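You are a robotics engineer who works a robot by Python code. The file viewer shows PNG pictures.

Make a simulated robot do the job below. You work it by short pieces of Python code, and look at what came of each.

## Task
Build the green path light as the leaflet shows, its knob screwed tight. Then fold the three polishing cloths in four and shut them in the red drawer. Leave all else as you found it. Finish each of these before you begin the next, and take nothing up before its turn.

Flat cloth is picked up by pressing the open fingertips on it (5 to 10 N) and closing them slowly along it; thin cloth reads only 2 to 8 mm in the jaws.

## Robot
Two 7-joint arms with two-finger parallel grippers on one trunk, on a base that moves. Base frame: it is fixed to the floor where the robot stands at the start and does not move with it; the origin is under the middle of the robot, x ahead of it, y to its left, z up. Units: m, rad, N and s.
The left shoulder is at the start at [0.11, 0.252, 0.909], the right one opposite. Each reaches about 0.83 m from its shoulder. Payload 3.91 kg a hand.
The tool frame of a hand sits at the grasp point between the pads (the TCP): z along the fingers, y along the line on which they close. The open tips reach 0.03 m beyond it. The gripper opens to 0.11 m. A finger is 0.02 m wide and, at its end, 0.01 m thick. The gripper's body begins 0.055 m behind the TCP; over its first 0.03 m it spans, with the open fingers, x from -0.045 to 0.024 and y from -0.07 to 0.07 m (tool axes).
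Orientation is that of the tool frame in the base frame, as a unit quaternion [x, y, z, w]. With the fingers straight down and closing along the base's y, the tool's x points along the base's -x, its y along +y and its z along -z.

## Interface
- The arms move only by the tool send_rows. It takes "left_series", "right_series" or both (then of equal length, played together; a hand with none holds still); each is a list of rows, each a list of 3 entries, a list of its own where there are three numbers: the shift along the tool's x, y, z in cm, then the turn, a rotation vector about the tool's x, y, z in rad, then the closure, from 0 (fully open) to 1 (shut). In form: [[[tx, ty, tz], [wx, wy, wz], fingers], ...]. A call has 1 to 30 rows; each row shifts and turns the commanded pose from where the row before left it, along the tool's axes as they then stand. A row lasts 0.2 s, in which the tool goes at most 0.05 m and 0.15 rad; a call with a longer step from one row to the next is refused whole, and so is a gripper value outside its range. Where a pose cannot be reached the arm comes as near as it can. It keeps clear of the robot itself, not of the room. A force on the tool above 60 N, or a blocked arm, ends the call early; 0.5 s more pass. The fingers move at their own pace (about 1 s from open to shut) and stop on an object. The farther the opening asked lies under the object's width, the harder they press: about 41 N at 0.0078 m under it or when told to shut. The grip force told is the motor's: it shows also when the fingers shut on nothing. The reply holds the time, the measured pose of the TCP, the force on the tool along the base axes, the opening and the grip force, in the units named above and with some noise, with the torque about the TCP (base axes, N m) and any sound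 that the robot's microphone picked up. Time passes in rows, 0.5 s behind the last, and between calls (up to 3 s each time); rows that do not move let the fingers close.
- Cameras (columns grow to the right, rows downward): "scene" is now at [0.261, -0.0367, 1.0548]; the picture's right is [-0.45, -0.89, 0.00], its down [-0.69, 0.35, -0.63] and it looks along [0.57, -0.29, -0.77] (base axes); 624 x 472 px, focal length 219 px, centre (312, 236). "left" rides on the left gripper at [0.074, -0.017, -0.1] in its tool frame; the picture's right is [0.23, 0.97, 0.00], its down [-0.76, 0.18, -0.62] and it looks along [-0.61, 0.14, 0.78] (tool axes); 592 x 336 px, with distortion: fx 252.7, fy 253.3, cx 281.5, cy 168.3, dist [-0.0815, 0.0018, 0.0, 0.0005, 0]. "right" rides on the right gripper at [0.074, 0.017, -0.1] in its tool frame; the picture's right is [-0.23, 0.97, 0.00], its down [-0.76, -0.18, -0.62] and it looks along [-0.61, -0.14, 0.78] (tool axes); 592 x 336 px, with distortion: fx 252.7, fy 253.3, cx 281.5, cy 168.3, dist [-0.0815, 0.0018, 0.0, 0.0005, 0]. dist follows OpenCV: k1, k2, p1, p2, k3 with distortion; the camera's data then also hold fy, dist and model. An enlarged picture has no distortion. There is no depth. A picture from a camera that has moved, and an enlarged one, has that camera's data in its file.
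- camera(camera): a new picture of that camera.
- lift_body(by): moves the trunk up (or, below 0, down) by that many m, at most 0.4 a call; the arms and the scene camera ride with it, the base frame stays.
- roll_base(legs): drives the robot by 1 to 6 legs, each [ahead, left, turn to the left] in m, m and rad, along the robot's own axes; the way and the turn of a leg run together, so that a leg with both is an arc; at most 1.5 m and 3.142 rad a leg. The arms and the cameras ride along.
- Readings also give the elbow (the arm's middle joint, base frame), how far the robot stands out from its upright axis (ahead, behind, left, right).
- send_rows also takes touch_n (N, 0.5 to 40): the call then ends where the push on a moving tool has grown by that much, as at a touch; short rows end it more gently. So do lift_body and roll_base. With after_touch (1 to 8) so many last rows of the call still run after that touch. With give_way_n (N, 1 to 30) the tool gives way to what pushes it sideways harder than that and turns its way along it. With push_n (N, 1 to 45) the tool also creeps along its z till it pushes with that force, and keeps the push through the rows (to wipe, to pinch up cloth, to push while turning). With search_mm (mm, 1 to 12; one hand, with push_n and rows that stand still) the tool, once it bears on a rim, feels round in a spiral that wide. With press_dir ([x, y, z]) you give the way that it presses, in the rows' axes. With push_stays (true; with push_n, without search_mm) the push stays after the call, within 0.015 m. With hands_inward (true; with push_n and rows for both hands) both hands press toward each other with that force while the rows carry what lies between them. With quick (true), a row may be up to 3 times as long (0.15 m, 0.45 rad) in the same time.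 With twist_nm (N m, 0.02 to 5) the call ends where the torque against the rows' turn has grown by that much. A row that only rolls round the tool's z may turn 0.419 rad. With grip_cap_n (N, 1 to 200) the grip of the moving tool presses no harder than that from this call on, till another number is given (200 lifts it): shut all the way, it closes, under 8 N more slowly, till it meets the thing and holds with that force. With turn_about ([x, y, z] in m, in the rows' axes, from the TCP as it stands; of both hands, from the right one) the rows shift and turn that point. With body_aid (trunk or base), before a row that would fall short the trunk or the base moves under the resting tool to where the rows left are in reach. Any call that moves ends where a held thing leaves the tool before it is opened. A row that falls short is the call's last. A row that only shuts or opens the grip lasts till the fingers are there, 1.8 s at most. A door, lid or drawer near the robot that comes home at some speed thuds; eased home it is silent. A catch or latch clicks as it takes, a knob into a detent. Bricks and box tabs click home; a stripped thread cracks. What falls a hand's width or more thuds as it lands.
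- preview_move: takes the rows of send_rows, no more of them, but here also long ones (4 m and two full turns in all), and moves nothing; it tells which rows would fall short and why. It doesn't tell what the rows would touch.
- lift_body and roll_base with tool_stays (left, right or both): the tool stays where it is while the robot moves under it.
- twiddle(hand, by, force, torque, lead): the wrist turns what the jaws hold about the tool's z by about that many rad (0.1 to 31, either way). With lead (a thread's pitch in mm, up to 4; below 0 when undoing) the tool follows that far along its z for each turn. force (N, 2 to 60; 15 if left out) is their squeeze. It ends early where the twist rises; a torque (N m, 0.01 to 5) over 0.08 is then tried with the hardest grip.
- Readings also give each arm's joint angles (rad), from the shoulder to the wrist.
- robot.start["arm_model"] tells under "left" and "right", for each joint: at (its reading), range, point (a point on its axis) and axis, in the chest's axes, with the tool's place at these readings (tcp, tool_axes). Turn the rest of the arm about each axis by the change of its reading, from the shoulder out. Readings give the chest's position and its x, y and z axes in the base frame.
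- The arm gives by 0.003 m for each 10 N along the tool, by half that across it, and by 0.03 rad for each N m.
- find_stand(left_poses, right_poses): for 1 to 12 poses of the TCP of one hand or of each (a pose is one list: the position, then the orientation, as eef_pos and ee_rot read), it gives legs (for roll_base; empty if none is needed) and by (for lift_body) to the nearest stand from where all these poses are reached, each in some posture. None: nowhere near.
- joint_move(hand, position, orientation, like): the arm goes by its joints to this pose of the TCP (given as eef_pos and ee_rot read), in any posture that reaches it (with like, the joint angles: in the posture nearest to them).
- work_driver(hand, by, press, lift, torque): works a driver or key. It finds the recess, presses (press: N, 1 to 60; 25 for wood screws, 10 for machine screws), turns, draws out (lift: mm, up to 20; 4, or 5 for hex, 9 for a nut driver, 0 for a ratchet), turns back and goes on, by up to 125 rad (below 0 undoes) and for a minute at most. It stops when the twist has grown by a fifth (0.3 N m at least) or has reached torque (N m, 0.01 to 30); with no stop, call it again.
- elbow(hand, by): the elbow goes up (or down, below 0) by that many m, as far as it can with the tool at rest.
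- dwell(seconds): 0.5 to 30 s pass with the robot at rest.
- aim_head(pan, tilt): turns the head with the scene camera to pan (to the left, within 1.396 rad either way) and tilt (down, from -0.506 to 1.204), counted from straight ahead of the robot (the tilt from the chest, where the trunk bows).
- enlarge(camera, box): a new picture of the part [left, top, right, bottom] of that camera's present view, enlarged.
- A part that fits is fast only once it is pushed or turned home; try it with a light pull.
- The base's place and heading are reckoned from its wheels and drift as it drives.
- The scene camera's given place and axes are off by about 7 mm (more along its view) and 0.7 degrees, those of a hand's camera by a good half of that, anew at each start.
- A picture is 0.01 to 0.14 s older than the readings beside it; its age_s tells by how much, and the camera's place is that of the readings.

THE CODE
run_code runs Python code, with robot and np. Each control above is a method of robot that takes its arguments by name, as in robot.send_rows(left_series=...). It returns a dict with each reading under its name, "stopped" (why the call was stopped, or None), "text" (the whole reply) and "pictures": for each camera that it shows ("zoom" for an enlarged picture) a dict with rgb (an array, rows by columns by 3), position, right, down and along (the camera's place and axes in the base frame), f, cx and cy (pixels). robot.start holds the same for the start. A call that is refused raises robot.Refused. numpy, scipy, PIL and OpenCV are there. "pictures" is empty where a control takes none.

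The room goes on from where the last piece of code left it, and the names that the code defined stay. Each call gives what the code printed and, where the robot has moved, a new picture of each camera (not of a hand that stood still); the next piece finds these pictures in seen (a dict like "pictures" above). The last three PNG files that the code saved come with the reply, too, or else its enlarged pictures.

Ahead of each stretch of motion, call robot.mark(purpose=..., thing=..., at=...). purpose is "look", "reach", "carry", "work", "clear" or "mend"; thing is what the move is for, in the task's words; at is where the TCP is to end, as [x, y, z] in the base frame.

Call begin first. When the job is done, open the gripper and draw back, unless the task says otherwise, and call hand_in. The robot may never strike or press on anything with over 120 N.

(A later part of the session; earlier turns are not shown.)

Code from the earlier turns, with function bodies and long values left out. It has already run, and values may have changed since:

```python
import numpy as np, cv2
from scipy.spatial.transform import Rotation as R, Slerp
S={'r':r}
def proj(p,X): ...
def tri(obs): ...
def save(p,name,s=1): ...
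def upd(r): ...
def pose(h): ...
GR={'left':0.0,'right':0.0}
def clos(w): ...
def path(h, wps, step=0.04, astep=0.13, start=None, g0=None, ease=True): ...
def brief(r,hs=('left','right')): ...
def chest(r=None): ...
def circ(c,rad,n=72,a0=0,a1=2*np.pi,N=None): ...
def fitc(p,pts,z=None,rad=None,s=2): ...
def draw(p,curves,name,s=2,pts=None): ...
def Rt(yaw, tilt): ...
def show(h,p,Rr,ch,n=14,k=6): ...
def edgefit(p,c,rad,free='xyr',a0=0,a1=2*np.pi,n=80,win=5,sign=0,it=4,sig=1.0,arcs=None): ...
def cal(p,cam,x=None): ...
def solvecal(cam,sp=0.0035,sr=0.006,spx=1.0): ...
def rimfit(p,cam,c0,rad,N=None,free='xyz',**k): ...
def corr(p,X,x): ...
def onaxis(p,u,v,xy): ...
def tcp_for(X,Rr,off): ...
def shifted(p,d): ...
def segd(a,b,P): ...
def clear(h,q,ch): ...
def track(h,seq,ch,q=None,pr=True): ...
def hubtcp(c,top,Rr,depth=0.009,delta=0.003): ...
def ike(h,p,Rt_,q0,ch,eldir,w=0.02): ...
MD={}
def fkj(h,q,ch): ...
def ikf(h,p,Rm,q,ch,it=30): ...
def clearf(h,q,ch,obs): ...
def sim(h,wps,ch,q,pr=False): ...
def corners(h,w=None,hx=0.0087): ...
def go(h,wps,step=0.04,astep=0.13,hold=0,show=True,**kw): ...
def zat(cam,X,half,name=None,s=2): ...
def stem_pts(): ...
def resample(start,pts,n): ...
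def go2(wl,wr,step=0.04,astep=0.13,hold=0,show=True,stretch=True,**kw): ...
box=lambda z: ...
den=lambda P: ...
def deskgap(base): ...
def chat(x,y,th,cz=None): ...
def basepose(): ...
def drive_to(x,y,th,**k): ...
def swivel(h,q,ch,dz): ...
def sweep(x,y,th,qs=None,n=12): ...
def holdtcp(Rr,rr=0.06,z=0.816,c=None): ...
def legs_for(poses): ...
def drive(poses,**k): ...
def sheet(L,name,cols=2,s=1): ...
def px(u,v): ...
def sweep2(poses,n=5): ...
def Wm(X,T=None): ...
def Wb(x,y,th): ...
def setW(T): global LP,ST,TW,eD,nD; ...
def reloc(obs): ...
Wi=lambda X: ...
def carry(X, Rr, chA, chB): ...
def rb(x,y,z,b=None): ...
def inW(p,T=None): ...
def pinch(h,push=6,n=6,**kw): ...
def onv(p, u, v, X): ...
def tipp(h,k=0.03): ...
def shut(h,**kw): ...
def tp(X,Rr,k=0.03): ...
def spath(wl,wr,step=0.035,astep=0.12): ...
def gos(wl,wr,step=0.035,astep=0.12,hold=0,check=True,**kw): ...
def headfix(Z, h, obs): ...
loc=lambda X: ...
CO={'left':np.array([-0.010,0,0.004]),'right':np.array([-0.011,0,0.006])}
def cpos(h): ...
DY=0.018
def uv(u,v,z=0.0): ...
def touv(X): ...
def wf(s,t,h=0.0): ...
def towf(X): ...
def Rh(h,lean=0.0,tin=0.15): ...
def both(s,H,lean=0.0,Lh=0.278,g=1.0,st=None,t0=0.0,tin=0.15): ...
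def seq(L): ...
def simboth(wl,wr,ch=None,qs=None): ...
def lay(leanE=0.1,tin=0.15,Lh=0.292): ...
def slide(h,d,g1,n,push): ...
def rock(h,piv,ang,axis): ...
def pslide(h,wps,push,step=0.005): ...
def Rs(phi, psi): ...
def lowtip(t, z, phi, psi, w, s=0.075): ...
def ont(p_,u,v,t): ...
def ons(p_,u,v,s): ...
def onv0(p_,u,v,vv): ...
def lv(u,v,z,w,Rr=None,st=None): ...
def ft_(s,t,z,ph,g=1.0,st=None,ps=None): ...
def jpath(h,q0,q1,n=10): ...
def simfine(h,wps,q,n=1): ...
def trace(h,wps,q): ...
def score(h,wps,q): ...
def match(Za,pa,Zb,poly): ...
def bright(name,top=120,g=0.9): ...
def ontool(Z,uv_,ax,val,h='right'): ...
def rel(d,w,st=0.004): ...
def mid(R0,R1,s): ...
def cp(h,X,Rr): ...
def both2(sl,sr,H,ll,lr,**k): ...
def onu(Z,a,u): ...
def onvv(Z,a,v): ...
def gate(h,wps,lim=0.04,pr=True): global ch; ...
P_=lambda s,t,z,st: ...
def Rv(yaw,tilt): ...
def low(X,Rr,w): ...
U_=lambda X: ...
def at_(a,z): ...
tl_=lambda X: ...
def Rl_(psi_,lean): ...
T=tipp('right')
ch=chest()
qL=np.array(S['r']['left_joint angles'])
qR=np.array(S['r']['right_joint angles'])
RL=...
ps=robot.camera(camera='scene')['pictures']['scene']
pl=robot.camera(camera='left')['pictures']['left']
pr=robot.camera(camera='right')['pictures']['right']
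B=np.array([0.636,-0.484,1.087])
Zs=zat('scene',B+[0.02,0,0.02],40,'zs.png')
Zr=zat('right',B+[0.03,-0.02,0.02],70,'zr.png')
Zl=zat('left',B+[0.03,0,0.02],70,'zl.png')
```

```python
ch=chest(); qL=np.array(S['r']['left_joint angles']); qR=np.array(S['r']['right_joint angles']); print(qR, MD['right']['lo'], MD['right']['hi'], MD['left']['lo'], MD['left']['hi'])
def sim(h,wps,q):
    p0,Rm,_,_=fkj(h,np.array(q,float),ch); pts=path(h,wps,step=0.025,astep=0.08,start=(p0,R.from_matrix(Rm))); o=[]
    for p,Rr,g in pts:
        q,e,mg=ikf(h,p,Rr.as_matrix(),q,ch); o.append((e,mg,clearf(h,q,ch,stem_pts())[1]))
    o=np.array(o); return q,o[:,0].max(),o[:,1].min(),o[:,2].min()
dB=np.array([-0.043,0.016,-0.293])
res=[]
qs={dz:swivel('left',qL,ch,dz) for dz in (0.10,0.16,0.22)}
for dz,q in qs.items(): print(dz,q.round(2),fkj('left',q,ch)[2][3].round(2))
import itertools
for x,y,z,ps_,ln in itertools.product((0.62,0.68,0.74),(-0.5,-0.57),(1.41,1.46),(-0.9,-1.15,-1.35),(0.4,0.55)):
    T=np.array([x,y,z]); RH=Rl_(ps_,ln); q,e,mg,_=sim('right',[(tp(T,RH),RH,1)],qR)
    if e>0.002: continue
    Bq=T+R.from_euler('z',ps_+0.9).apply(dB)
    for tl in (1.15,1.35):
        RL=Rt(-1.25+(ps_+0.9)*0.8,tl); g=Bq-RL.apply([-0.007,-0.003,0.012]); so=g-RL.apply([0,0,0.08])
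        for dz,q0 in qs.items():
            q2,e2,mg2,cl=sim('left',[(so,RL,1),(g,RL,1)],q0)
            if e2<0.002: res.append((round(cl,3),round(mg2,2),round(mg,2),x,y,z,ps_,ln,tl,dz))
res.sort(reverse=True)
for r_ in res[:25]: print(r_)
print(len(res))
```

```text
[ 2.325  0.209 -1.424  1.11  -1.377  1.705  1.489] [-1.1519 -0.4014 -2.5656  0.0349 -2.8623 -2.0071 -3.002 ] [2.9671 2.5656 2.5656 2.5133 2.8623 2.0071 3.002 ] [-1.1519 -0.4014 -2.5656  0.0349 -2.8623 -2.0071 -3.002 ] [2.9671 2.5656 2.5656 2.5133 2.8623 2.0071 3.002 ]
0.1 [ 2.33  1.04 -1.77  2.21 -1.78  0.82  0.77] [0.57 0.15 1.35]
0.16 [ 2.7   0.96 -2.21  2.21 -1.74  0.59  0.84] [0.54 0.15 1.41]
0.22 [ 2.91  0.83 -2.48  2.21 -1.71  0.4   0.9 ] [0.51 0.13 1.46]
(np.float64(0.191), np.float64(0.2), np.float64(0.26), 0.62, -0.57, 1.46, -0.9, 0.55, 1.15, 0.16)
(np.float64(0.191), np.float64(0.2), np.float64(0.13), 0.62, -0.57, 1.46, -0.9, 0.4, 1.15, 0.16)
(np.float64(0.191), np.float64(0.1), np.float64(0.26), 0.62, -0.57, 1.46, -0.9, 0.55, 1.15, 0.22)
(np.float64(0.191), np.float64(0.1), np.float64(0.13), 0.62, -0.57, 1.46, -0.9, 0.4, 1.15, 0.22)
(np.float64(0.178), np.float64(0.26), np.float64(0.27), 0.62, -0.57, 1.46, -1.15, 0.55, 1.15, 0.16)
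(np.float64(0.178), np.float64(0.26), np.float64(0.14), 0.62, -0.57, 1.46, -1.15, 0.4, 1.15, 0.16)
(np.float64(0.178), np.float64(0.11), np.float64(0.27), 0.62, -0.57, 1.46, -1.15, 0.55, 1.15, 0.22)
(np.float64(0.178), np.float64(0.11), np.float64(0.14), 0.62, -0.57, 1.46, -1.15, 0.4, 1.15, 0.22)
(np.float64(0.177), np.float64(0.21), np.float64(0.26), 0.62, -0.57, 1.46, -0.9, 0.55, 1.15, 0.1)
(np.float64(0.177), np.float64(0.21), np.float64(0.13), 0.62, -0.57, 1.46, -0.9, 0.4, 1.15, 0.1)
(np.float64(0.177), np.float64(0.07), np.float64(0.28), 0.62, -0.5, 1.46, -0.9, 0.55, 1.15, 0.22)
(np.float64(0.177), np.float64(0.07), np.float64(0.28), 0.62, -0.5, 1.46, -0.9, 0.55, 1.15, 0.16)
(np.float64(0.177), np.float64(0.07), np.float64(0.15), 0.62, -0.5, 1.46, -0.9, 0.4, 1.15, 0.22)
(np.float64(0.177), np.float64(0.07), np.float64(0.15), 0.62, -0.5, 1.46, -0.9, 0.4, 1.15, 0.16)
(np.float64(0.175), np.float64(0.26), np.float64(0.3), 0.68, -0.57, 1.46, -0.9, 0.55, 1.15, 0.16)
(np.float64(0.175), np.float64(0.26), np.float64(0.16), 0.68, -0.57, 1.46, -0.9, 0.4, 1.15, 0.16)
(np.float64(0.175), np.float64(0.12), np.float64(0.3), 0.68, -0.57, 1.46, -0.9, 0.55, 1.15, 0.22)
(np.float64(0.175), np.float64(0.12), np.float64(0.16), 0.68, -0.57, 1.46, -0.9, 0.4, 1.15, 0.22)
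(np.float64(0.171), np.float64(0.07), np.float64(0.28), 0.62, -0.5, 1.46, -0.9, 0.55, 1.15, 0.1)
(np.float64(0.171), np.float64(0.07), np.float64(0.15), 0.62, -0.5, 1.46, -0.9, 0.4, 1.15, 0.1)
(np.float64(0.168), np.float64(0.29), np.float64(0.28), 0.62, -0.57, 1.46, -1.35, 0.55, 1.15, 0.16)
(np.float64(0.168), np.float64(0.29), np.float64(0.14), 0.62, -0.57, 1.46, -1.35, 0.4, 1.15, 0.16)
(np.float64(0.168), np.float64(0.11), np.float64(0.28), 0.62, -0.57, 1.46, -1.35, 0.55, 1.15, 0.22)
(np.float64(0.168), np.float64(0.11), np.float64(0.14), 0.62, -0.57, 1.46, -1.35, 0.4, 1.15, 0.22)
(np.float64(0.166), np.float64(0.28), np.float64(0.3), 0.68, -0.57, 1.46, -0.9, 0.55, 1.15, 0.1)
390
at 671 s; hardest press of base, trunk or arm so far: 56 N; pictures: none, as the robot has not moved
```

```python
WF=dict(O=uv(0.055,0.135),f=DY)
def RhD(lean,tin): return R.from_euler('z',WF['f'])*R.from_euler('y',-lean)*Rt(-np.pi/2,-tin)
def bothD(s,H,lean=0.0,Lh=0.29,g=1.0,st=None,t0=0.0,tl=0.15,tr=0.5,lr=None,sr=None,Hr=None):
    # s,H: place of the held cloth corners themselves
    out=[]
    for h,sg,Rr,s_,H_ in (('left',1,Rh('left',lean,tl),s,H),('right',-1,RhD(lean if lr is None else lr,tr),s if sr is None else sr,H if Hr is None else Hr)):
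        p=wf(s_,t0+sg*Lh/2,H_)-Rr.apply(CO[h]); out.append((p,Rr,g) if st is None else (p,Rr,g,st))
    return out
CO['right']=np.array([0.004,0,0.024]); CO['left']=np.array([-0.007,0,0.012])
T2=np.array([0.68,-0.57,1.46]); RH=Rl_(-1.15,0.5)
qR1,e,mg,_=sim('right',[(tp(T2,RH),RH,1)],qR); print(qR1.round(2),e,mg)
B2=T2+R.from_euler('z',-0.25).apply(dB); RL=Rt(-1.45,1.25); g=B2-RL.apply([-0.007,-0.003,0.012]); so=g-RL.apply([0,0,0.08])
for dz in (0.10,0.16):
    qL1,e,mg,cl=sim('left',[(so,RL,1),(g,RL,1)],qs[dz]); print(dz,qL1.round(2),e,mg,cl)
    for tr in (0.3,0.5,0.7):
        L=[bothD(0.20,0.36,0.45,tr=tr),bothD(0.205,0.315,0.45,tr=tr),bothD(0.165,0.275,.42,tr=tr),bothD(0.085,0.24,.35,tr=tr),bothD(-0.005,0.19,.25,tr=tr),bothD(-0.06,0.145,.2,tr=tr),bothD(0.02,0.13,0,tr=tr),bothD(0.09,0.08,-0.1,tr=tr),bothD(0.125,0.03,-0.3,tr=tr,Hr=0.02)]
        wl,wr=seq(L); print('tr',tr)
        if dz==0.10: trace('right',wr,qR1)
        if tr==0.5: trace('left',wl,qL1)
```

```text
[ 2.42  0.23 -1.42  0.85 -1.4   1.74  1.49] 1.435613299057343e-05 0.2631425247550543
0.1 [ 1.8   0.44 -1.68  1.83 -2.46  0.39  0.99] 9.536350989122345e-06 0.2958520398949651 0.1330131006515436
tr 0.3
   [ 0.688 -0.721  1.182] e 0.000 mg 0.29 leaf 0.469 [ 1.84  0.69 -1.43  1.18 -1.31  1.32  1.59] el [ 0.31 -0.78  1.28]
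   [ 0.693 -0.721  1.137] e 0.000 mg 0.71 leaf 0.457 [ 1.77  0.69 -1.45  1.19 -1.33  1.24  1.57] el [ 0.31 -0.78  1.26]
   [ 0.653 -0.721  1.097] e 0.000 mg 0.78 leaf 0.450 [ 1.71  0.81 -1.47  1.38 -1.36  1.19  1.62] el [ 0.27 -0.8   1.24]
   [ 0.575 -0.723  1.063] e 0.000 mg 0.82 leaf 0.451 [ 1.66  1.02 -1.51  1.66 -1.38  1.17  1.7 ] el [ 0.21 -0.83  1.24]
   [ 0.487 -0.724  1.013] e 0.000 mg 0.63 leaf 0.456 [ 1.59  1.22 -1.56  1.88 -1.42  1.15  1.73] el [ 0.14 -0.84  1.23]
   [ 0.433 -0.725  0.969] e 0.000 mg 0.54 leaf 0.463 [ 1.51  1.33 -1.62  1.97 -1.47  1.08  1.71] el [ 0.1  -0.84  1.22]
   [ 0.518 -0.724  0.954] e 0.000 mg 0.61 leaf 0.429 [ 1.55  0.97 -1.63  1.57 -1.38  1.3   1.71] el [ 0.22 -0.82  1.21]
   [ 0.591 -0.723  0.904] e 0.000 mg 0.64 leaf 0.409 [ 1.49  0.64 -1.65  1.07 -1.33  1.37  1.56] el [ 0.31 -0.77  1.18]
   [ 0.63  -0.722  0.843] e 0.017 mg 0.15 leaf 0.393 [ 1.4   0.19 -1.67  0.26 -1.32  1.52  1.25] el [ 0.4  -0.65  1.13]
tr 0.5
   [ 0.688 -0.726  1.181] e 0.000 mg 0.29 leaf 0.481 [ 1.78  0.65 -1.34  1.01 -1.15  1.4   1.41] el [ 0.32 -0.78  1.27]
   [ 0.693 -0.725  1.136] e 0.000 mg 0.63 leaf 0.476 [ 1.7   0.65 -1.35  1.01 -1.16  1.34  1.37] el [ 0.32 -0.78  1.24]
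   [ 0.654 -0.726  1.096] e 0.000 mg 0.69 leaf 0.470 [ 1.63  0.79 -1.37  1.22 -1.17  1.27  1.42] el [ 0.28 -0.8   1.23]
   [ 0.575 -0.728  1.062] e 0.000 mg 0.75 leaf 0.470 [ 1.56  1.   -1.39  1.51 -1.18  1.23  1.49] el [ 0.21 -0.83  1.22]
   [ 0.488 -0.729  1.012] e 0.000 mg 0.77 leaf 0.475 [ 1.46  1.21 -1.44  1.74 -1.19  1.19  1.51] el [ 0.14 -0.84  1.21]
   [ 0.434 -0.73   0.968] e 0.000 mg 0.68 leaf 0.481 [ 1.37  1.32 -1.49  1.83 -1.21  1.12  1.46] el [ 0.1  -0.84  1.21]
   [ 0.518 -0.729  0.953] e 0.000 mg 0.66 leaf 0.449 [ 1.45  0.96 -1.52  1.43 -1.2   1.35  1.54] el [ 0.22 -0.82  1.19]
   [ 0.591 -0.727  0.903] e 0.000 mg 0.55 leaf 0.430 [ 1.43  0.6  -1.55  0.88 -1.19  1.46  1.38] el [ 0.32 -0.76  1.16]
   [ 0.63  -0.727  0.842] e 0.031 mg 0.15 leaf 0.408 [ 1.37  0.25 -1.57  0.28 -1.23  1.55  1.22] el [ 0.39 -0.67  1.13]
   [ 0.687 -0.433  1.172] e 0.000 mg 0.42 leaf 0.145 [ 2.42  0.15 -2.14  1.65 -1.4   1.06  0.19] el [ 0.57 -0.12  1.44]
   [ 0.692 -0.433  1.127] e 0.000 mg 0.37 leaf 0.167 [ 2.36  0.13 -2.2   1.67 -1.48  0.99  0.26] el [ 0.58 -0.13  1.43]
   [ 0.653 -0.433  1.087] e 0.000 mg 0.35 leaf 0.152 [ 2.33  0.08 -2.22  1.77 -1.54  0.94  0.43] el [ 0.58 -0.14  1.42]
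   [ 0.574 -0.435  1.052] e 0.000 mg 0.35 leaf 0.153 [ 2.32 -0.   -2.19  1.91 -1.59  0.92  0.67] el [ 0.57 -0.17  1.42]
   [ 0.485 -0.436  1.003] e 0.000 mg 0.26 leaf 0.174 [ 2.24 -0.14 -2.16  2.   -1.66  0.89  0.94] el [ 0.56 -0.21  1.39]
   [ 0.43  -0.437  0.958] e 0.000 mg 0.14 leaf 0.206 [ 2.15 -0.27 -2.18  2.01 -1.76  0.88  1.13] el [ 0.55 -0.25  1.36]
   [ 0.513 -0.436  0.943] e 0.000 mg 0.19 leaf 0.138 [ 2.04 -0.02 -2.24  1.84 -1.53  0.73  0.61] el [ 0.6  -0.19  1.33]
   [ 0.584 -0.435  0.893] e 0.000 mg 0.31 leaf 0.076 [ 1.84  0.09 -2.23  1.56 -1.35  0.75  0.18] el [ 0.63 -0.16  1.26]
   [ 0.622 -0.434  0.842] e 0.000 mg 0.36 leaf 0.008 [ 1.59  0.12 -2.1   1.19 -1.12  0.91 -0.28] el [ 0.62 -0.15  1.18]
tr 0.7
   [ 0.689 -0.73   1.179] e 0.000 mg 0.28 leaf 0.491 [ 1.73  0.57 -1.26  0.77 -1.02  1.54  1.24] el [ 0.34 -0.76  1.26]
   [ 0.694 -0.73   1.134] e 0.000 mg 0.49 leaf 0.492 [ 1.66  0.56 -1.27  0.76 -1.02  1.48  1.18] el [ 0.34 -0.76  1.23]
   [ 0.655 -0.731  1.094] e 0.000 mg 0.55 leaf 0.487 [ 1.56  0.72 -1.27  1.01 -1.02  1.4   1.24] el [ 0.3  -0.79  1.21]
   [ 0.576 -0.732  1.06 ] e 0.000 mg 0.62 leaf 0.487 [ 1.46  0.96 -1.29  1.35 -1.    1.34  1.32] el [ 0.22 -0.82  1.2 ]
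   [ 0.488 -0.734  1.01 ] e 0.000 mg 0.68 leaf 0.490 [ 1.34  1.17 -1.33  1.58 -0.99  1.28  1.32] el [ 0.15 -0.83  1.19]
   [ 0.434 -0.735  0.966] e 0.000 mg 0.74 leaf 0.495 [ 1.24  1.27 -1.37  1.67 -0.99  1.22  1.26] el [ 0.11 -0.83  1.19]
   [ 0.518 -0.733  0.951] e 0.000 mg 0.56 leaf 0.466 [ 1.35  0.93 -1.41  1.27 -1.04  1.44  1.38] el [ 0.22 -0.81  1.17]
   [ 0.59  -0.732  0.901] e 0.000 mg 0.40 leaf 0.448 [ 1.37  0.51 -1.46  0.59 -1.07  1.6   1.2 ] el [ 0.34 -0.74  1.14]
   [ 0.63  -0.731  0.84 ] e 0.046 mg 0.07 leaf 0.424 [ 1.36  0.3  -1.63  0.26 -0.98  1.57  1.16] el [ 0.38 -0.68  1.12]
0.16 [ 1.92  0.42 -1.81  1.83 -2.62  0.33  1.24] 3.36531771395396e-05 0.23850575425418796 0.1412811853084277
tr 0.3
tr 0.5
   [ 0.687 -0.433  1.172] e 0.000 mg 0.09 leaf 0.152 [ 2.58  0.02 -2.36  1.65 -1.16  0.85  0.11] el [ 0.53 -0.14  1.48]
   [ 0.692 -0.433  1.127] e 0.000 mg 0.15 leaf 0.167 [ 2.52 -0.02 -2.42  1.67 -1.24  0.76  0.2 ] el [ 0.54 -0.16  1.47]
   [ 0.653 -0.433  1.087] e 0.000 mg 0.12 leaf 0.152 [ 2.51 -0.09 -2.44  1.77 -1.3   0.68  0.37] el [ 0.53 -0.18  1.46]
   [ 0.574 -0.435  1.052] e 0.000 mg 0.13 leaf 0.153 [ 2.55 -0.21 -2.4   1.91 -1.34  0.6   0.62] el [ 0.5  -0.21  1.46]
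   [ 0.485 -0.436  1.003] e 0.000 mg 0.03 leaf 0.174 [ 2.54 -0.38 -2.35  2.   -1.41  0.5   0.91] el [ 0.47 -0.25  1.45]
   [ 0.43  -0.437  0.958] e 0.000 mg 0.02 leaf 0.206 [ 2.31 -0.38 -2.26  2.01 -1.68  0.67  1.17] el [ 0.5  -0.27  1.39]
   [ 0.513 -0.436  0.943] e 0.000 mg 0.07 leaf 0.138 [ 2.14 -0.11 -2.35  1.84 -1.41  0.59  0.59] el [ 0.58 -0.21  1.36]
   [ 0.584 -0.435  0.893] e 0.000 mg 0.21 leaf 0.083 [ 1.9   0.03 -2.33  1.56 -1.25  0.67  0.14] el [ 0.62 -0.17  1.28]
   [ 0.622 -0.434  0.842] e 0.000 mg 0.27 leaf 0.011 [ 1.63  0.1  -2.18  1.19 -1.03  0.87 -0.31] el [ 0.62 -0.15  1.2 ]
tr 0.7
at 671 s; hardest press of base, trunk or arm so far: 56 N; pictures: none, as the robot has not moved
```

```python
WF=dict(O=uv(0.035,0.125),f=DY)
qL1,e,mg,cl=sim('left',[(so,RL,1),(g,RL,1)],qs[0.10])
def seqD(tr,tl): return [bothD(0.20,0.36,0.45,tr=tr),bothD(0.205,0.315,0.45,tr=tr),bothD(0.165,0.275,.42,tr=tr),bothD(0.085,0.24,.35,tr=tr),bothD(-0.005,0.19,.25,tr=tr),bothD(-0.06,0.145,.2,tr=tr),bothD(0.02,0.13,0.1,tr=tr,tl=tl)]
for tr in (0.3,0.5):
    wl,wr=seq(seqD(tr,0.05)); q0=sim('right',wr,qR1)[0]
    for lr in (-0.1,0,0.15,0.3):
        print('R',tr,lr,[np.round(sim('right',[bothD(0.09,0.08,lr,tr=tr)[1],bothD(s_,0.02,lr,tr=tr)[1]],q0)[1:],3) for s_ in (0.13,0.15)])
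for tl in (0.05,-0.05,-0.15):
    wl,wr=seq(seqD(0.4,tl)); q0=sim('left',wl,qL1)[0]
    for ll in (-0.35,-0.2,-0.1,0):
        print('L',tl,ll,[np.round(sim('left',[bothD(0.09,0.08,ll/2,tl=tl)[0],bothD(s_,0.03,ll,tl=tl)[0]],q0)[1:],3) for s_ in (0.125,0.145)])
```

```text
R 0.3 -0.1 [array([0.  , 0.65, 0.41]), array([0.   , 0.405, 0.41 ])]
R 0.3 0 [array([0.   , 0.754, 0.41 ]), array([0.   , 0.679, 0.41 ])]
R 0.3 0.15 [array([0.   , 0.843, 0.411]), array([0.   , 0.843, 0.41 ])]
R 0.3 0.3 [array([0.   , 0.865, 0.412]), array([0.   , 0.865, 0.41 ])]
R 0.5 -0.1 [array([0.002, 0.152, 0.43 ]), array([0.014, 0.152, 0.425])]
R 0.5 0 [array([0.   , 0.538, 0.431]), array([0.002, 0.154, 0.43 ])]
R 0.5 0.15 [array([0.   , 0.777, 0.432]), array([0.   , 0.621, 0.431])]
R 0.5 0.3 [array([0.   , 0.814, 0.432]), array([0.   , 0.814, 0.431])]
L 0.05 -0.35 [array([0.   , 0.291, 0.027]), array([0.   , 0.291, 0.02 ])]
L 0.05 -0.2 [array([0.   , 0.28 , 0.046]), array([0.   , 0.28 , 0.037])]
L 0.05 -0.1 [array([0.   , 0.273, 0.06 ]), array([0.   , 0.273, 0.05 ])]
L 0.05 0 [array([0.   , 0.26 , 0.076]), array([0.   , 0.265, 0.065])]
L -0.05 -0.35 [array([0.   , 0.251, 0.04 ]), array([0.   , 0.251, 0.034])]
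L -0.05 -0.2 [array([0.   , 0.241, 0.057]), array([0.   , 0.241, 0.049])]
L -0.05 -0.1 [array([0.   , 0.234, 0.07 ]), array([0.   , 0.234, 0.061])]
L -0.05 0 [array([0.   , 0.227, 0.084]), array([0.   , 0.227, 0.074])]
L -0.15 -0.35 [array([0.   , 0.204, 0.055]), array([0.   , 0.204, 0.051])]
L -0.15 -0.2 [array([0.   , 0.195, 0.069]), array([0.   , 0.195, 0.062])]
L -0.15 -0.1 [array([0.   , 0.188, 0.081]), array([0.   , 0.188, 0.073])]
L -0.15 0 [array([0.   , 0.182, 0.094]), array([0.   , 0.182, 0.085])]
at 671 s; hardest press of base, trunk or arm so far: 56 N; pictures: none, as the robot has not moved
```

```python
so=g-RL.apply([0,0,0.10])
robot.mark(purpose='reach',thing='dark polishing cloth, second corner',at=[float(x) for x in g])
r=upd(robot.elbow(hand='left',by=0.10)); brief(r,('left',)); print(np.round(r['left_joint angles'],2))
wl=[(so,RL,clos(0.016))]; wr=[(tp(T2,RH),RH,1.0)]
gate('left',wl+[(g,RL,1)]); gate('right',wr)
r=gos(wl,wr,step=0.018,astep=0.06,hold=3)
```

```text
left p [ 0.6928 -0.2862  1.2858] z [ 0.449 -0.712 -0.54 ] y [-0.844 -0.537  0.006] F [-0.1, 0.4, -0.5] T [-0.08, -0.04, -0.02] w 0.0399 gf 0.0 el [0.572, 0.1529, 1.348]
  >> hardest press of base, trunk or arm so far: 56 N
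  >> stops so far: 6
[ 2.3   1.04 -1.73  2.2  -1.78  0.84  0.76]
gate left leaf 0.130 err 0.000 [ 1.78  0.44 -1.66  1.83 -2.44  0.4   0.95] [ 0.65 -0.05  1.26]
gate right leaf 0.457 err 0.000 [ 2.42  0.23 -1.41  0.86 -1.4   1.74  1.49] [ 0.34 -0.64  1.46]
left p [ 0.6269 -0.4402  1.2088] z [ 0.116 -0.943 -0.312] y [-0.993 -0.121 -0.005] F [0.0, 0.4, -0.3] T [-0.06, 0.0, -0.04] w 0.0147 gf 0.1 el [0.6358, 0.0451, 1.2851]
right p [ 0.6652 -0.5699  1.4868] z [ 0.476  0.    -0.879] y [-0.803 -0.407 -0.435] F [-0.5, 0.0, -0.6] T [-0.03, -0.09, 0.06] w 0.0015 gf 41.0 el [0.3439, -0.6409, 1.461]
  >> left joints allow a turn about the tool's z of: [4.538, -3.316]
  >> right joints allow a turn about the tool's z of: [1.571, -4.363]
  >> hardest press of base, trunk or arm so far: 56 N
  >> stops so far: 6
at 676 s; hardest press of base, trunk or arm so far: 56 N; pictures: scene, right, left
```

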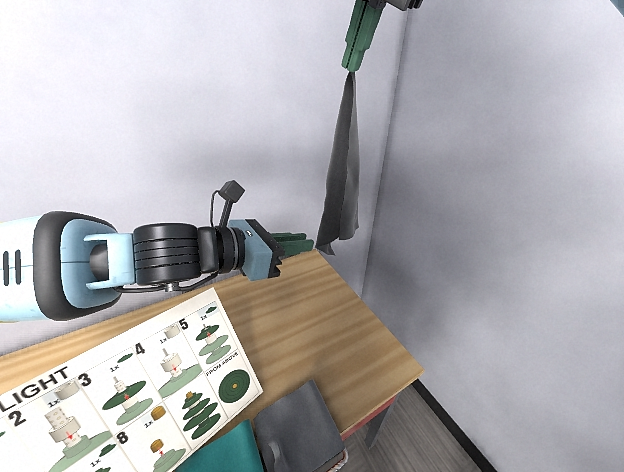

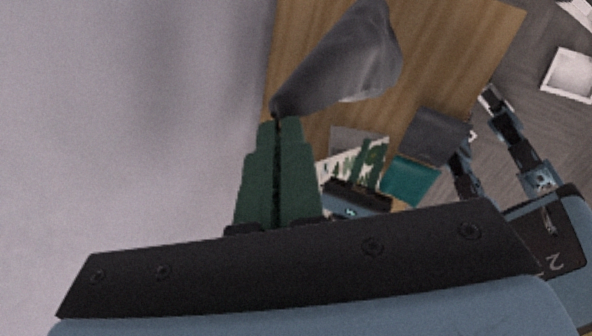

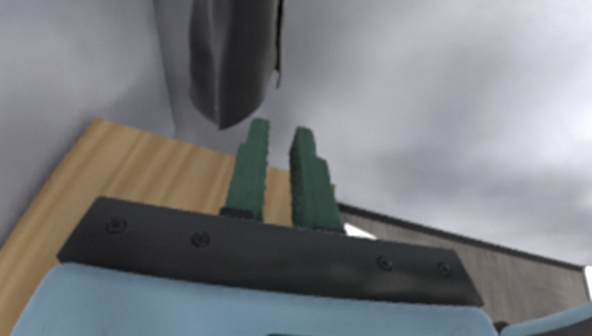

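```python
Zs=zat('scene',B2+[0,0.03,0.0],40,'zs.png'); bright('zs.png',170,0.8)
Zr=zat('right',B2+[0.0,0.03,0.02],60,'zr.png'); bright('zr.png',150,0.9)
Zl=zat('left',B2+[0.0,0.03,0.0],65,'zl.png'); bright('zl.png',170,0.8)
for Z in (Zs,Zr,Zl): print((proj(Z,B2)[0]+0.25)*2, ((proj(Z,corners('left'))+0.25)*2).round(0).tolist())
```

```text
[778.4763 427.9668] [[416.0, 356.0], [390.0, 451.0], [467.0, 398.0], [440.0, 496.0]]
[614.8256 242.9415] [[493.0, 522.0], [499.0, 517.0], [544.0, 537.0], [547.0, 531.0]]
[639.0341 230.6437] [[614.0, 372.0], [585.0, 495.0], [738.0, 398.0], [701.0, 518.0]]
at 679 s; hardest press of base, trunk or arm so far: 56 N; pictures: zs.png, zr.png, zl.png
```

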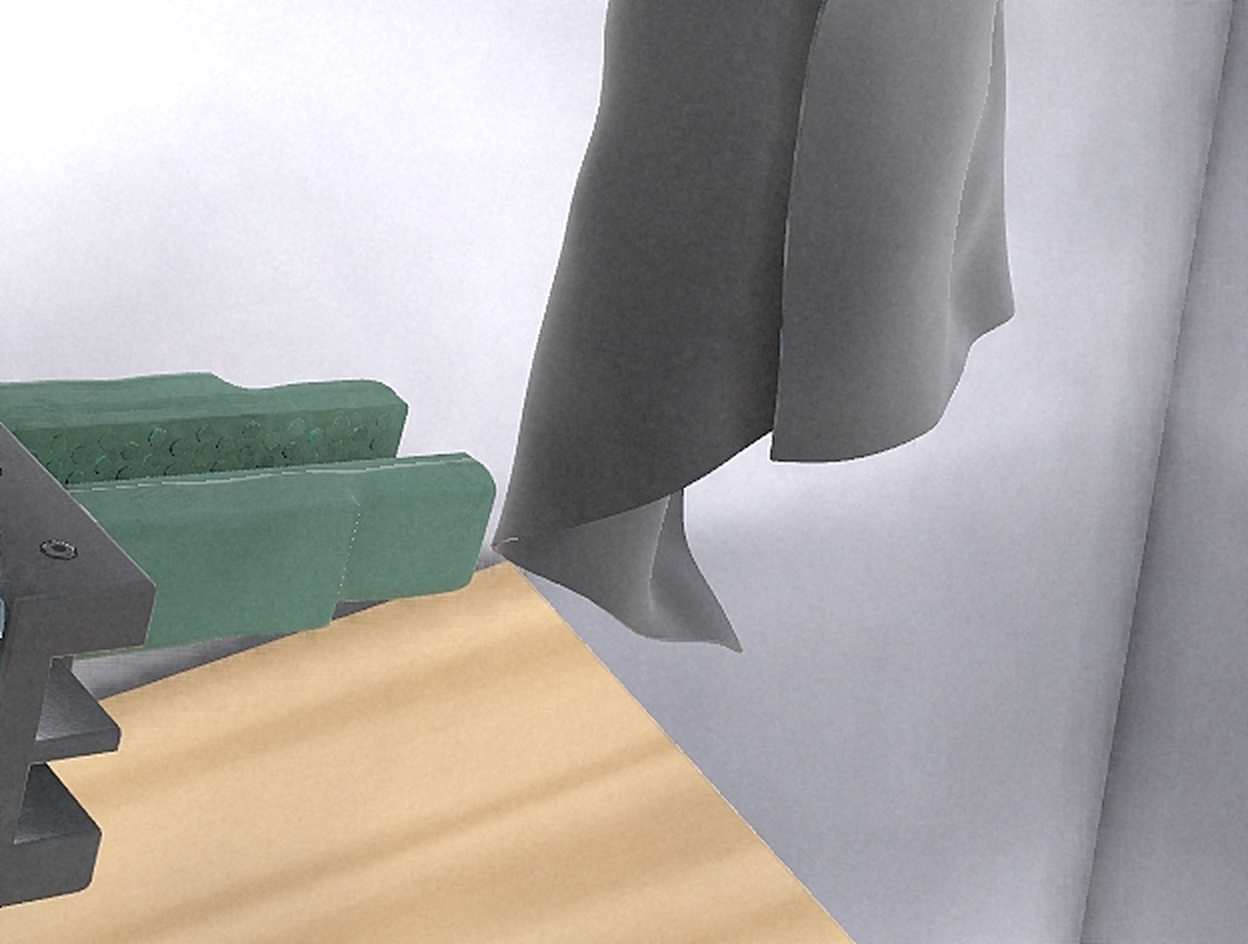

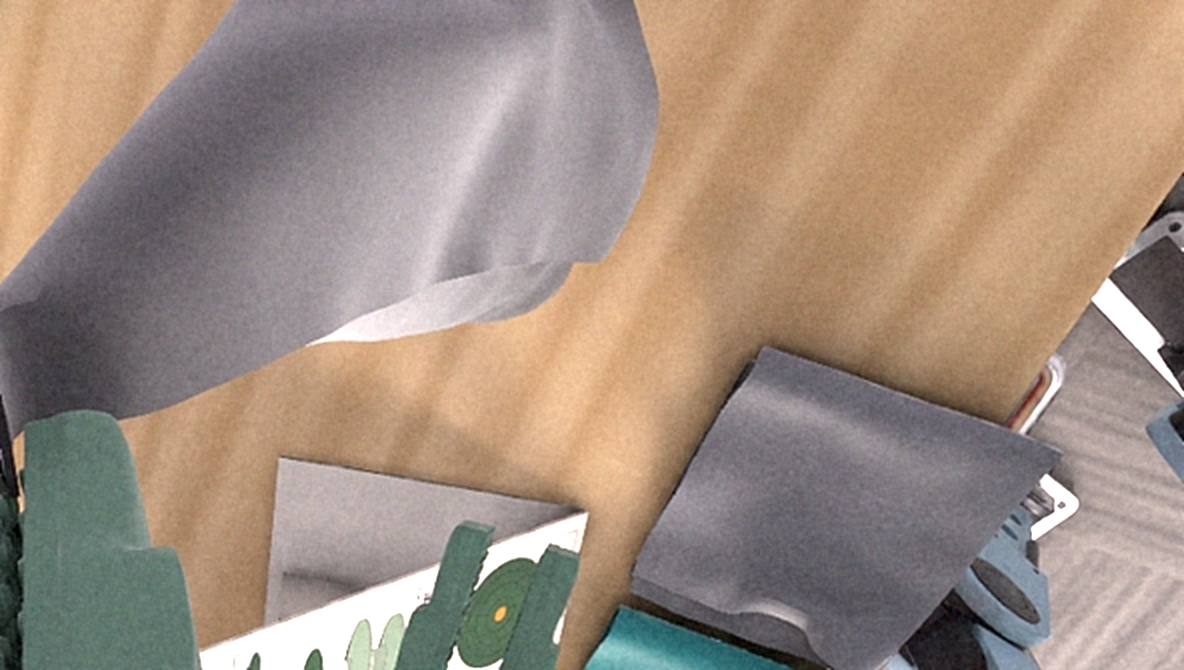

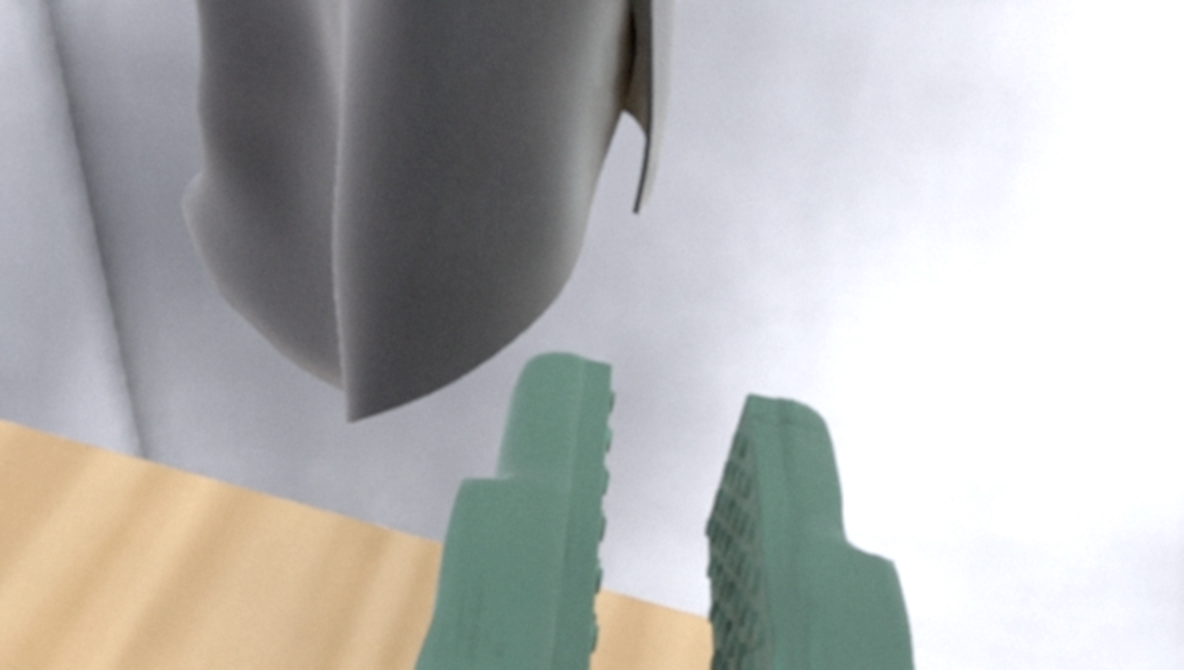

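```python
Zf=headfix(Zs,'left',{0:(408,400)})
pL,RLm=pose('left'); tl_=lambda X:RLm.inv().apply(np.array(X)-pL).round(4)
Bm,e=tri([(Zf,*px(772,459)),(Zl,*px(637,212))]); print(Bm,e,tl_(Bm))
Zrf=headfix(Zr,'left',{0:(493,527),2:(549,545)})
B3,e=tri([(Zf,*px(772,459)),(Zl,*px(637,212)),(Zrf,*px(600,262))]); print(B3,e,tl_(B3))
polyL=[(350,420),(420,398),(480,365),(530,325),(570,278),(588,230),(600,175),(622,112)]
for pa in [(497,545),(560,530),(620,511),(665,495),(720,465),(772,432)]:
    m=match(Zf,pa,Zl,polyL); print('inner',pa,round(m[0],4),tl_(m[1]),m[2].round(0))
print('B edge up')
for pa in [(780,350),(786,250),(797,140),(820,10)]:
    m=match(Zf,pa,Zl,[(637,212),(646,140),(652,60),(652,0),(650,-60),(648,-200)]); print(pa,round(m[0],4),tl_(m[1]),m[2].round(0))
print('B lower edge')
for pa in [(830,462),(880,450),(935,428)]:
    m=match(Zf,pa,Zrf,[(600,262),(630,210),(650,160),(658,100),(650,50),(635,0)]); print(pa,round(m[0],4),tl_(m[1]),m[2].round(0))
```

```text
offset [-8. 44.]
[ 0.6434 -0.5449  1.1694] [0.0004, 0.0004] [-0.0044 -0.0035  0.1129]
offset [2. 6.]
[ 0.6433 -0.5421  1.1714] [0.0024, 0.0006, 0.0024] [-0.0033 -0.0038  0.1096]
inner (497, 545) 0.0001 [-0.0449 -0.0459  0.0935] [350. 420.]
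inner (560, 530) 0.0 [-0.0324 -0.0295  0.0924] [451. 381.]
inner (620, 511) 0.0001 [-0.0235 -0.02    0.0964] [516. 336.]
inner (665, 495) 0.0 [-0.0178 -0.0152  0.1014] [552. 299.]
inner (720, 465) 0.0001 [-0.0101 -0.0117  0.1092] [583. 243.]
inner (772, 432) 0.0001 [-0.0036 -0.011   0.1189] [597. 188.]
B edge up
(780, 350) 0.0 [ 0.016  -0.0059  0.1083] [649. 101.]
(786, 250) 0.0 [ 0.0336 -0.0095  0.1056] [651. -17.]
(797, 140) 0.0001 [ 0.0523 -0.0142  0.1047] [ 648. -166.]
(820, 10) 0.009 [ 0.0653 -0.0169  0.1041] [ 648. -200.]
B lower edge
(830, 462) 0.0 [-0.0058 -0.0027  0.1273] [636. 194.]
(880, 450) 0.0 [-0.0044 -0.0033  0.1405] [652. 143.]
(935, 428) 0.0 [-0.0102 -0.02    0.175 ] [636.   3.]
at 679 s; hardest press of base, trunk or arm so far: 56 N; pictures: none, as the robot has not moved
```

```python
P0=pL.copy(); TL_=lambda x,y,z:(P0+RLm.apply([x,y,z]),RLm,GR['left'])
wps=[TL_(0.002,0.006,0.045)+(0.025,),TL_(0.002,0.005,0.063)+(0.012,),TL_(0.002,-0.003,0.072)+(0.006,)]
gate('left',wps)
r=go('left',wps,hold=1)
Zs=zat('scene',Bm,30,'zs.png'); bright('zs.png',170,0.8)
Zl=zat('left',Bm,60,'zl.png'); bright('zl.png',170,0.8)
for Z in (Zs,Zl): print((proj(Z,Bm)[0]+0.25)*2, ((proj(Z,corners('left'))+0.25)*2).round(0).tolist())
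```

```text
gate left leaf 0.138 err 0.000 [ 1.81  0.52 -1.66  1.91 -2.42  0.4   0.95] [ 0.65 -0.02  1.27]
left p [ 0.6381 -0.5085  1.1879] z [ 0.118 -0.943 -0.312] y [-0.992 -0.122 -0.005] F [0.2, 0.1, -0.4] T [-0.05, 0.01, -0.06] w 0.0147 gf 0.0 el [0.6479, -0.023, 1.2701]
  >> left joints allow a turn about the tool's z of: [4.538, -3.316]
  >> hardest press of base, trunk or arm so far: 56 N
  >> stops so far: 6
[636.1005 485.6318] [[579.0, 367.0], [542.0, 483.0], [651.0, 418.0], [611.0, 536.0]]
[596.9798 345.5233] [[565.0, 267.0], [533.0, 402.0], [700.0, 295.0], [660.0, 427.0]]
at 682 s; hardest press of base, trunk or arm so far: 56 N; pictures: scene, left, zs.png, zl.png
```

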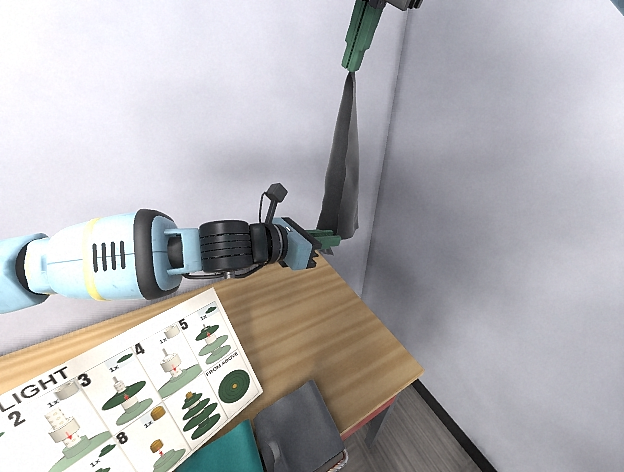

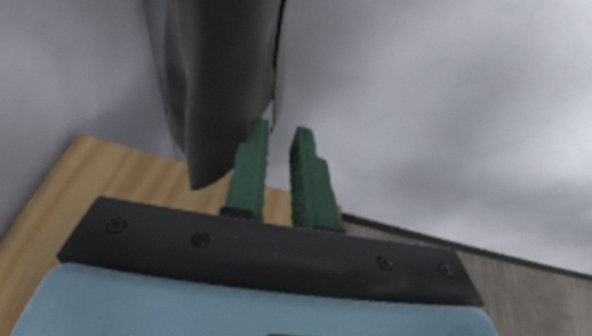

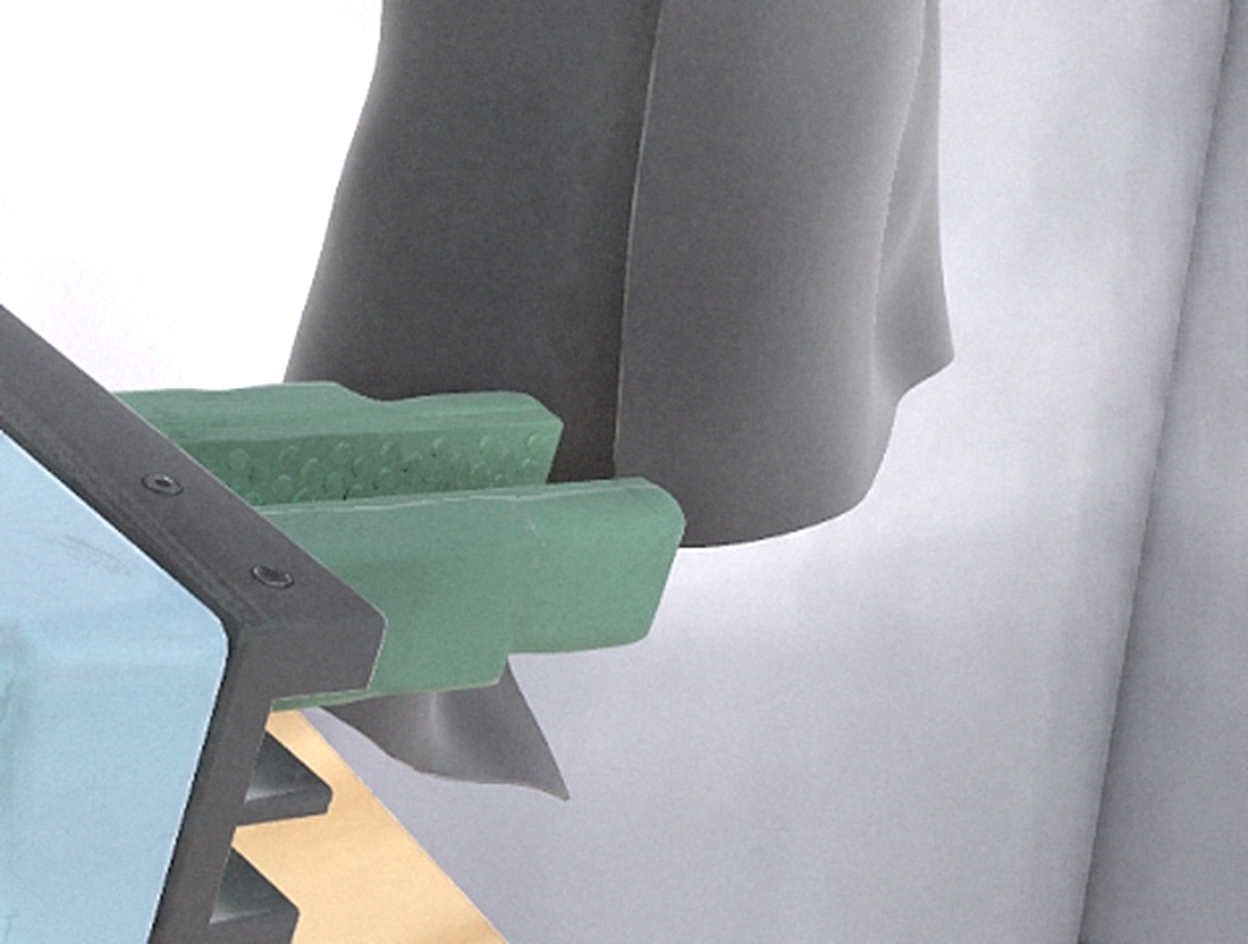

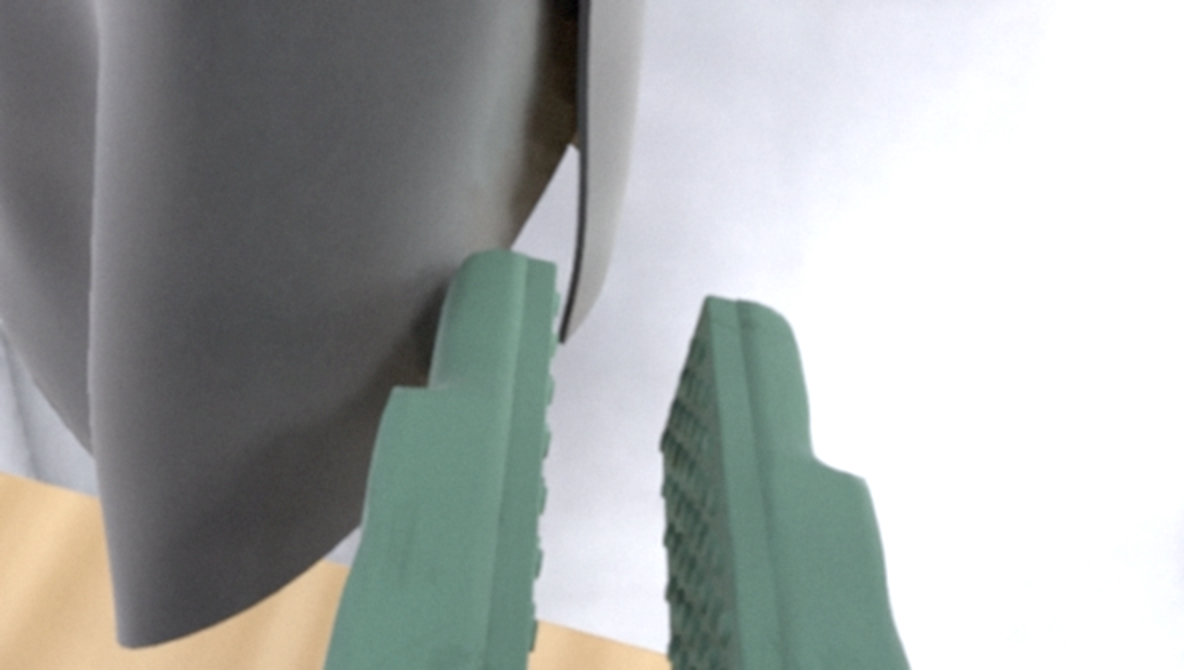

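```python
Zf=headfix(Zs,'left',{0:(563,421)}); pL,RLm=pose('left')
polyL=[(562,342),(575,270),(583,190),(583,100),(584,0),(583,-100)]
for pa in [(615,475),(620,380),(626,270)]:
    m=match(Zf,pa,Zl,polyL); print(pa,round(m[0],4),tl_(m[1]),m[2].round(0))
Bn,e=tri([(Zf,*px(612,543)),(Zl,*px(562,342))]); print(tl_(Bn),e)
bt=tl_(Bn); P0=pL.copy()
wps=[TL_(bt[0]+0.006,-0.002,0.006)+(0.007,),TL_(bt[0]+0.006,-0.002,bt[2]-0.009)+(0.013,)]
gate('left',wps); r=go('left',wps,hold=1)
Zs=zat('scene',Bm,30,'zs.png'); bright('zs.png',170,0.8)
Zl=zat('left',Bm,60,'zl.png'); bright('zl.png',170,0.8)
for Z in (Zs,Zl): print(((proj(Z,corners('left'))+0.25)*2).round(0).tolist())
```

```text
offset [-16.  54.]
(615, 475) 0.0 [ 0.0013 -0.0052  0.0407] [573. 282.]
(620, 380) 0.0 [ 0.0148 -0.0069  0.0376] [583. 184.]
(626, 270) 0.0 [ 0.0294 -0.01    0.0354] [583.  52.]
[-0.0087 -0.0045  0.0438] [0.0002, 0.0002]
gate left leaf 0.128 err 0.000 [ 1.79  0.42 -1.67  1.79 -2.45  0.38  0.95] [ 0.65 -0.05  1.26]
left p [ 0.6443 -0.5398  1.1738] z [ 0.118 -0.943 -0.312] y [-0.992 -0.122 -0.005] F [0.0, 0.3, -0.4] T [-0.06, 0.0, -0.03] w 0.0147 gf 0.1 el [0.6482, -0.0541, 1.2581]
  >> left joints allow a turn about the tool's z of: [4.538, -3.316]
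  >> hardest press of base, trunk or arm so far: 56 N
  >> stops so far: 6
[[744.0, 375.0], [706.0, 486.0], [816.0, 423.0], [776.0, 535.0]]
[[537.0, 99.0], [506.0, 236.0], [674.0, 128.0], [633.0, 261.0]]
at 683 s; hardest press of base, trunk or arm so far: 56 N; pictures: scene, left, zs.png, zl.png
```

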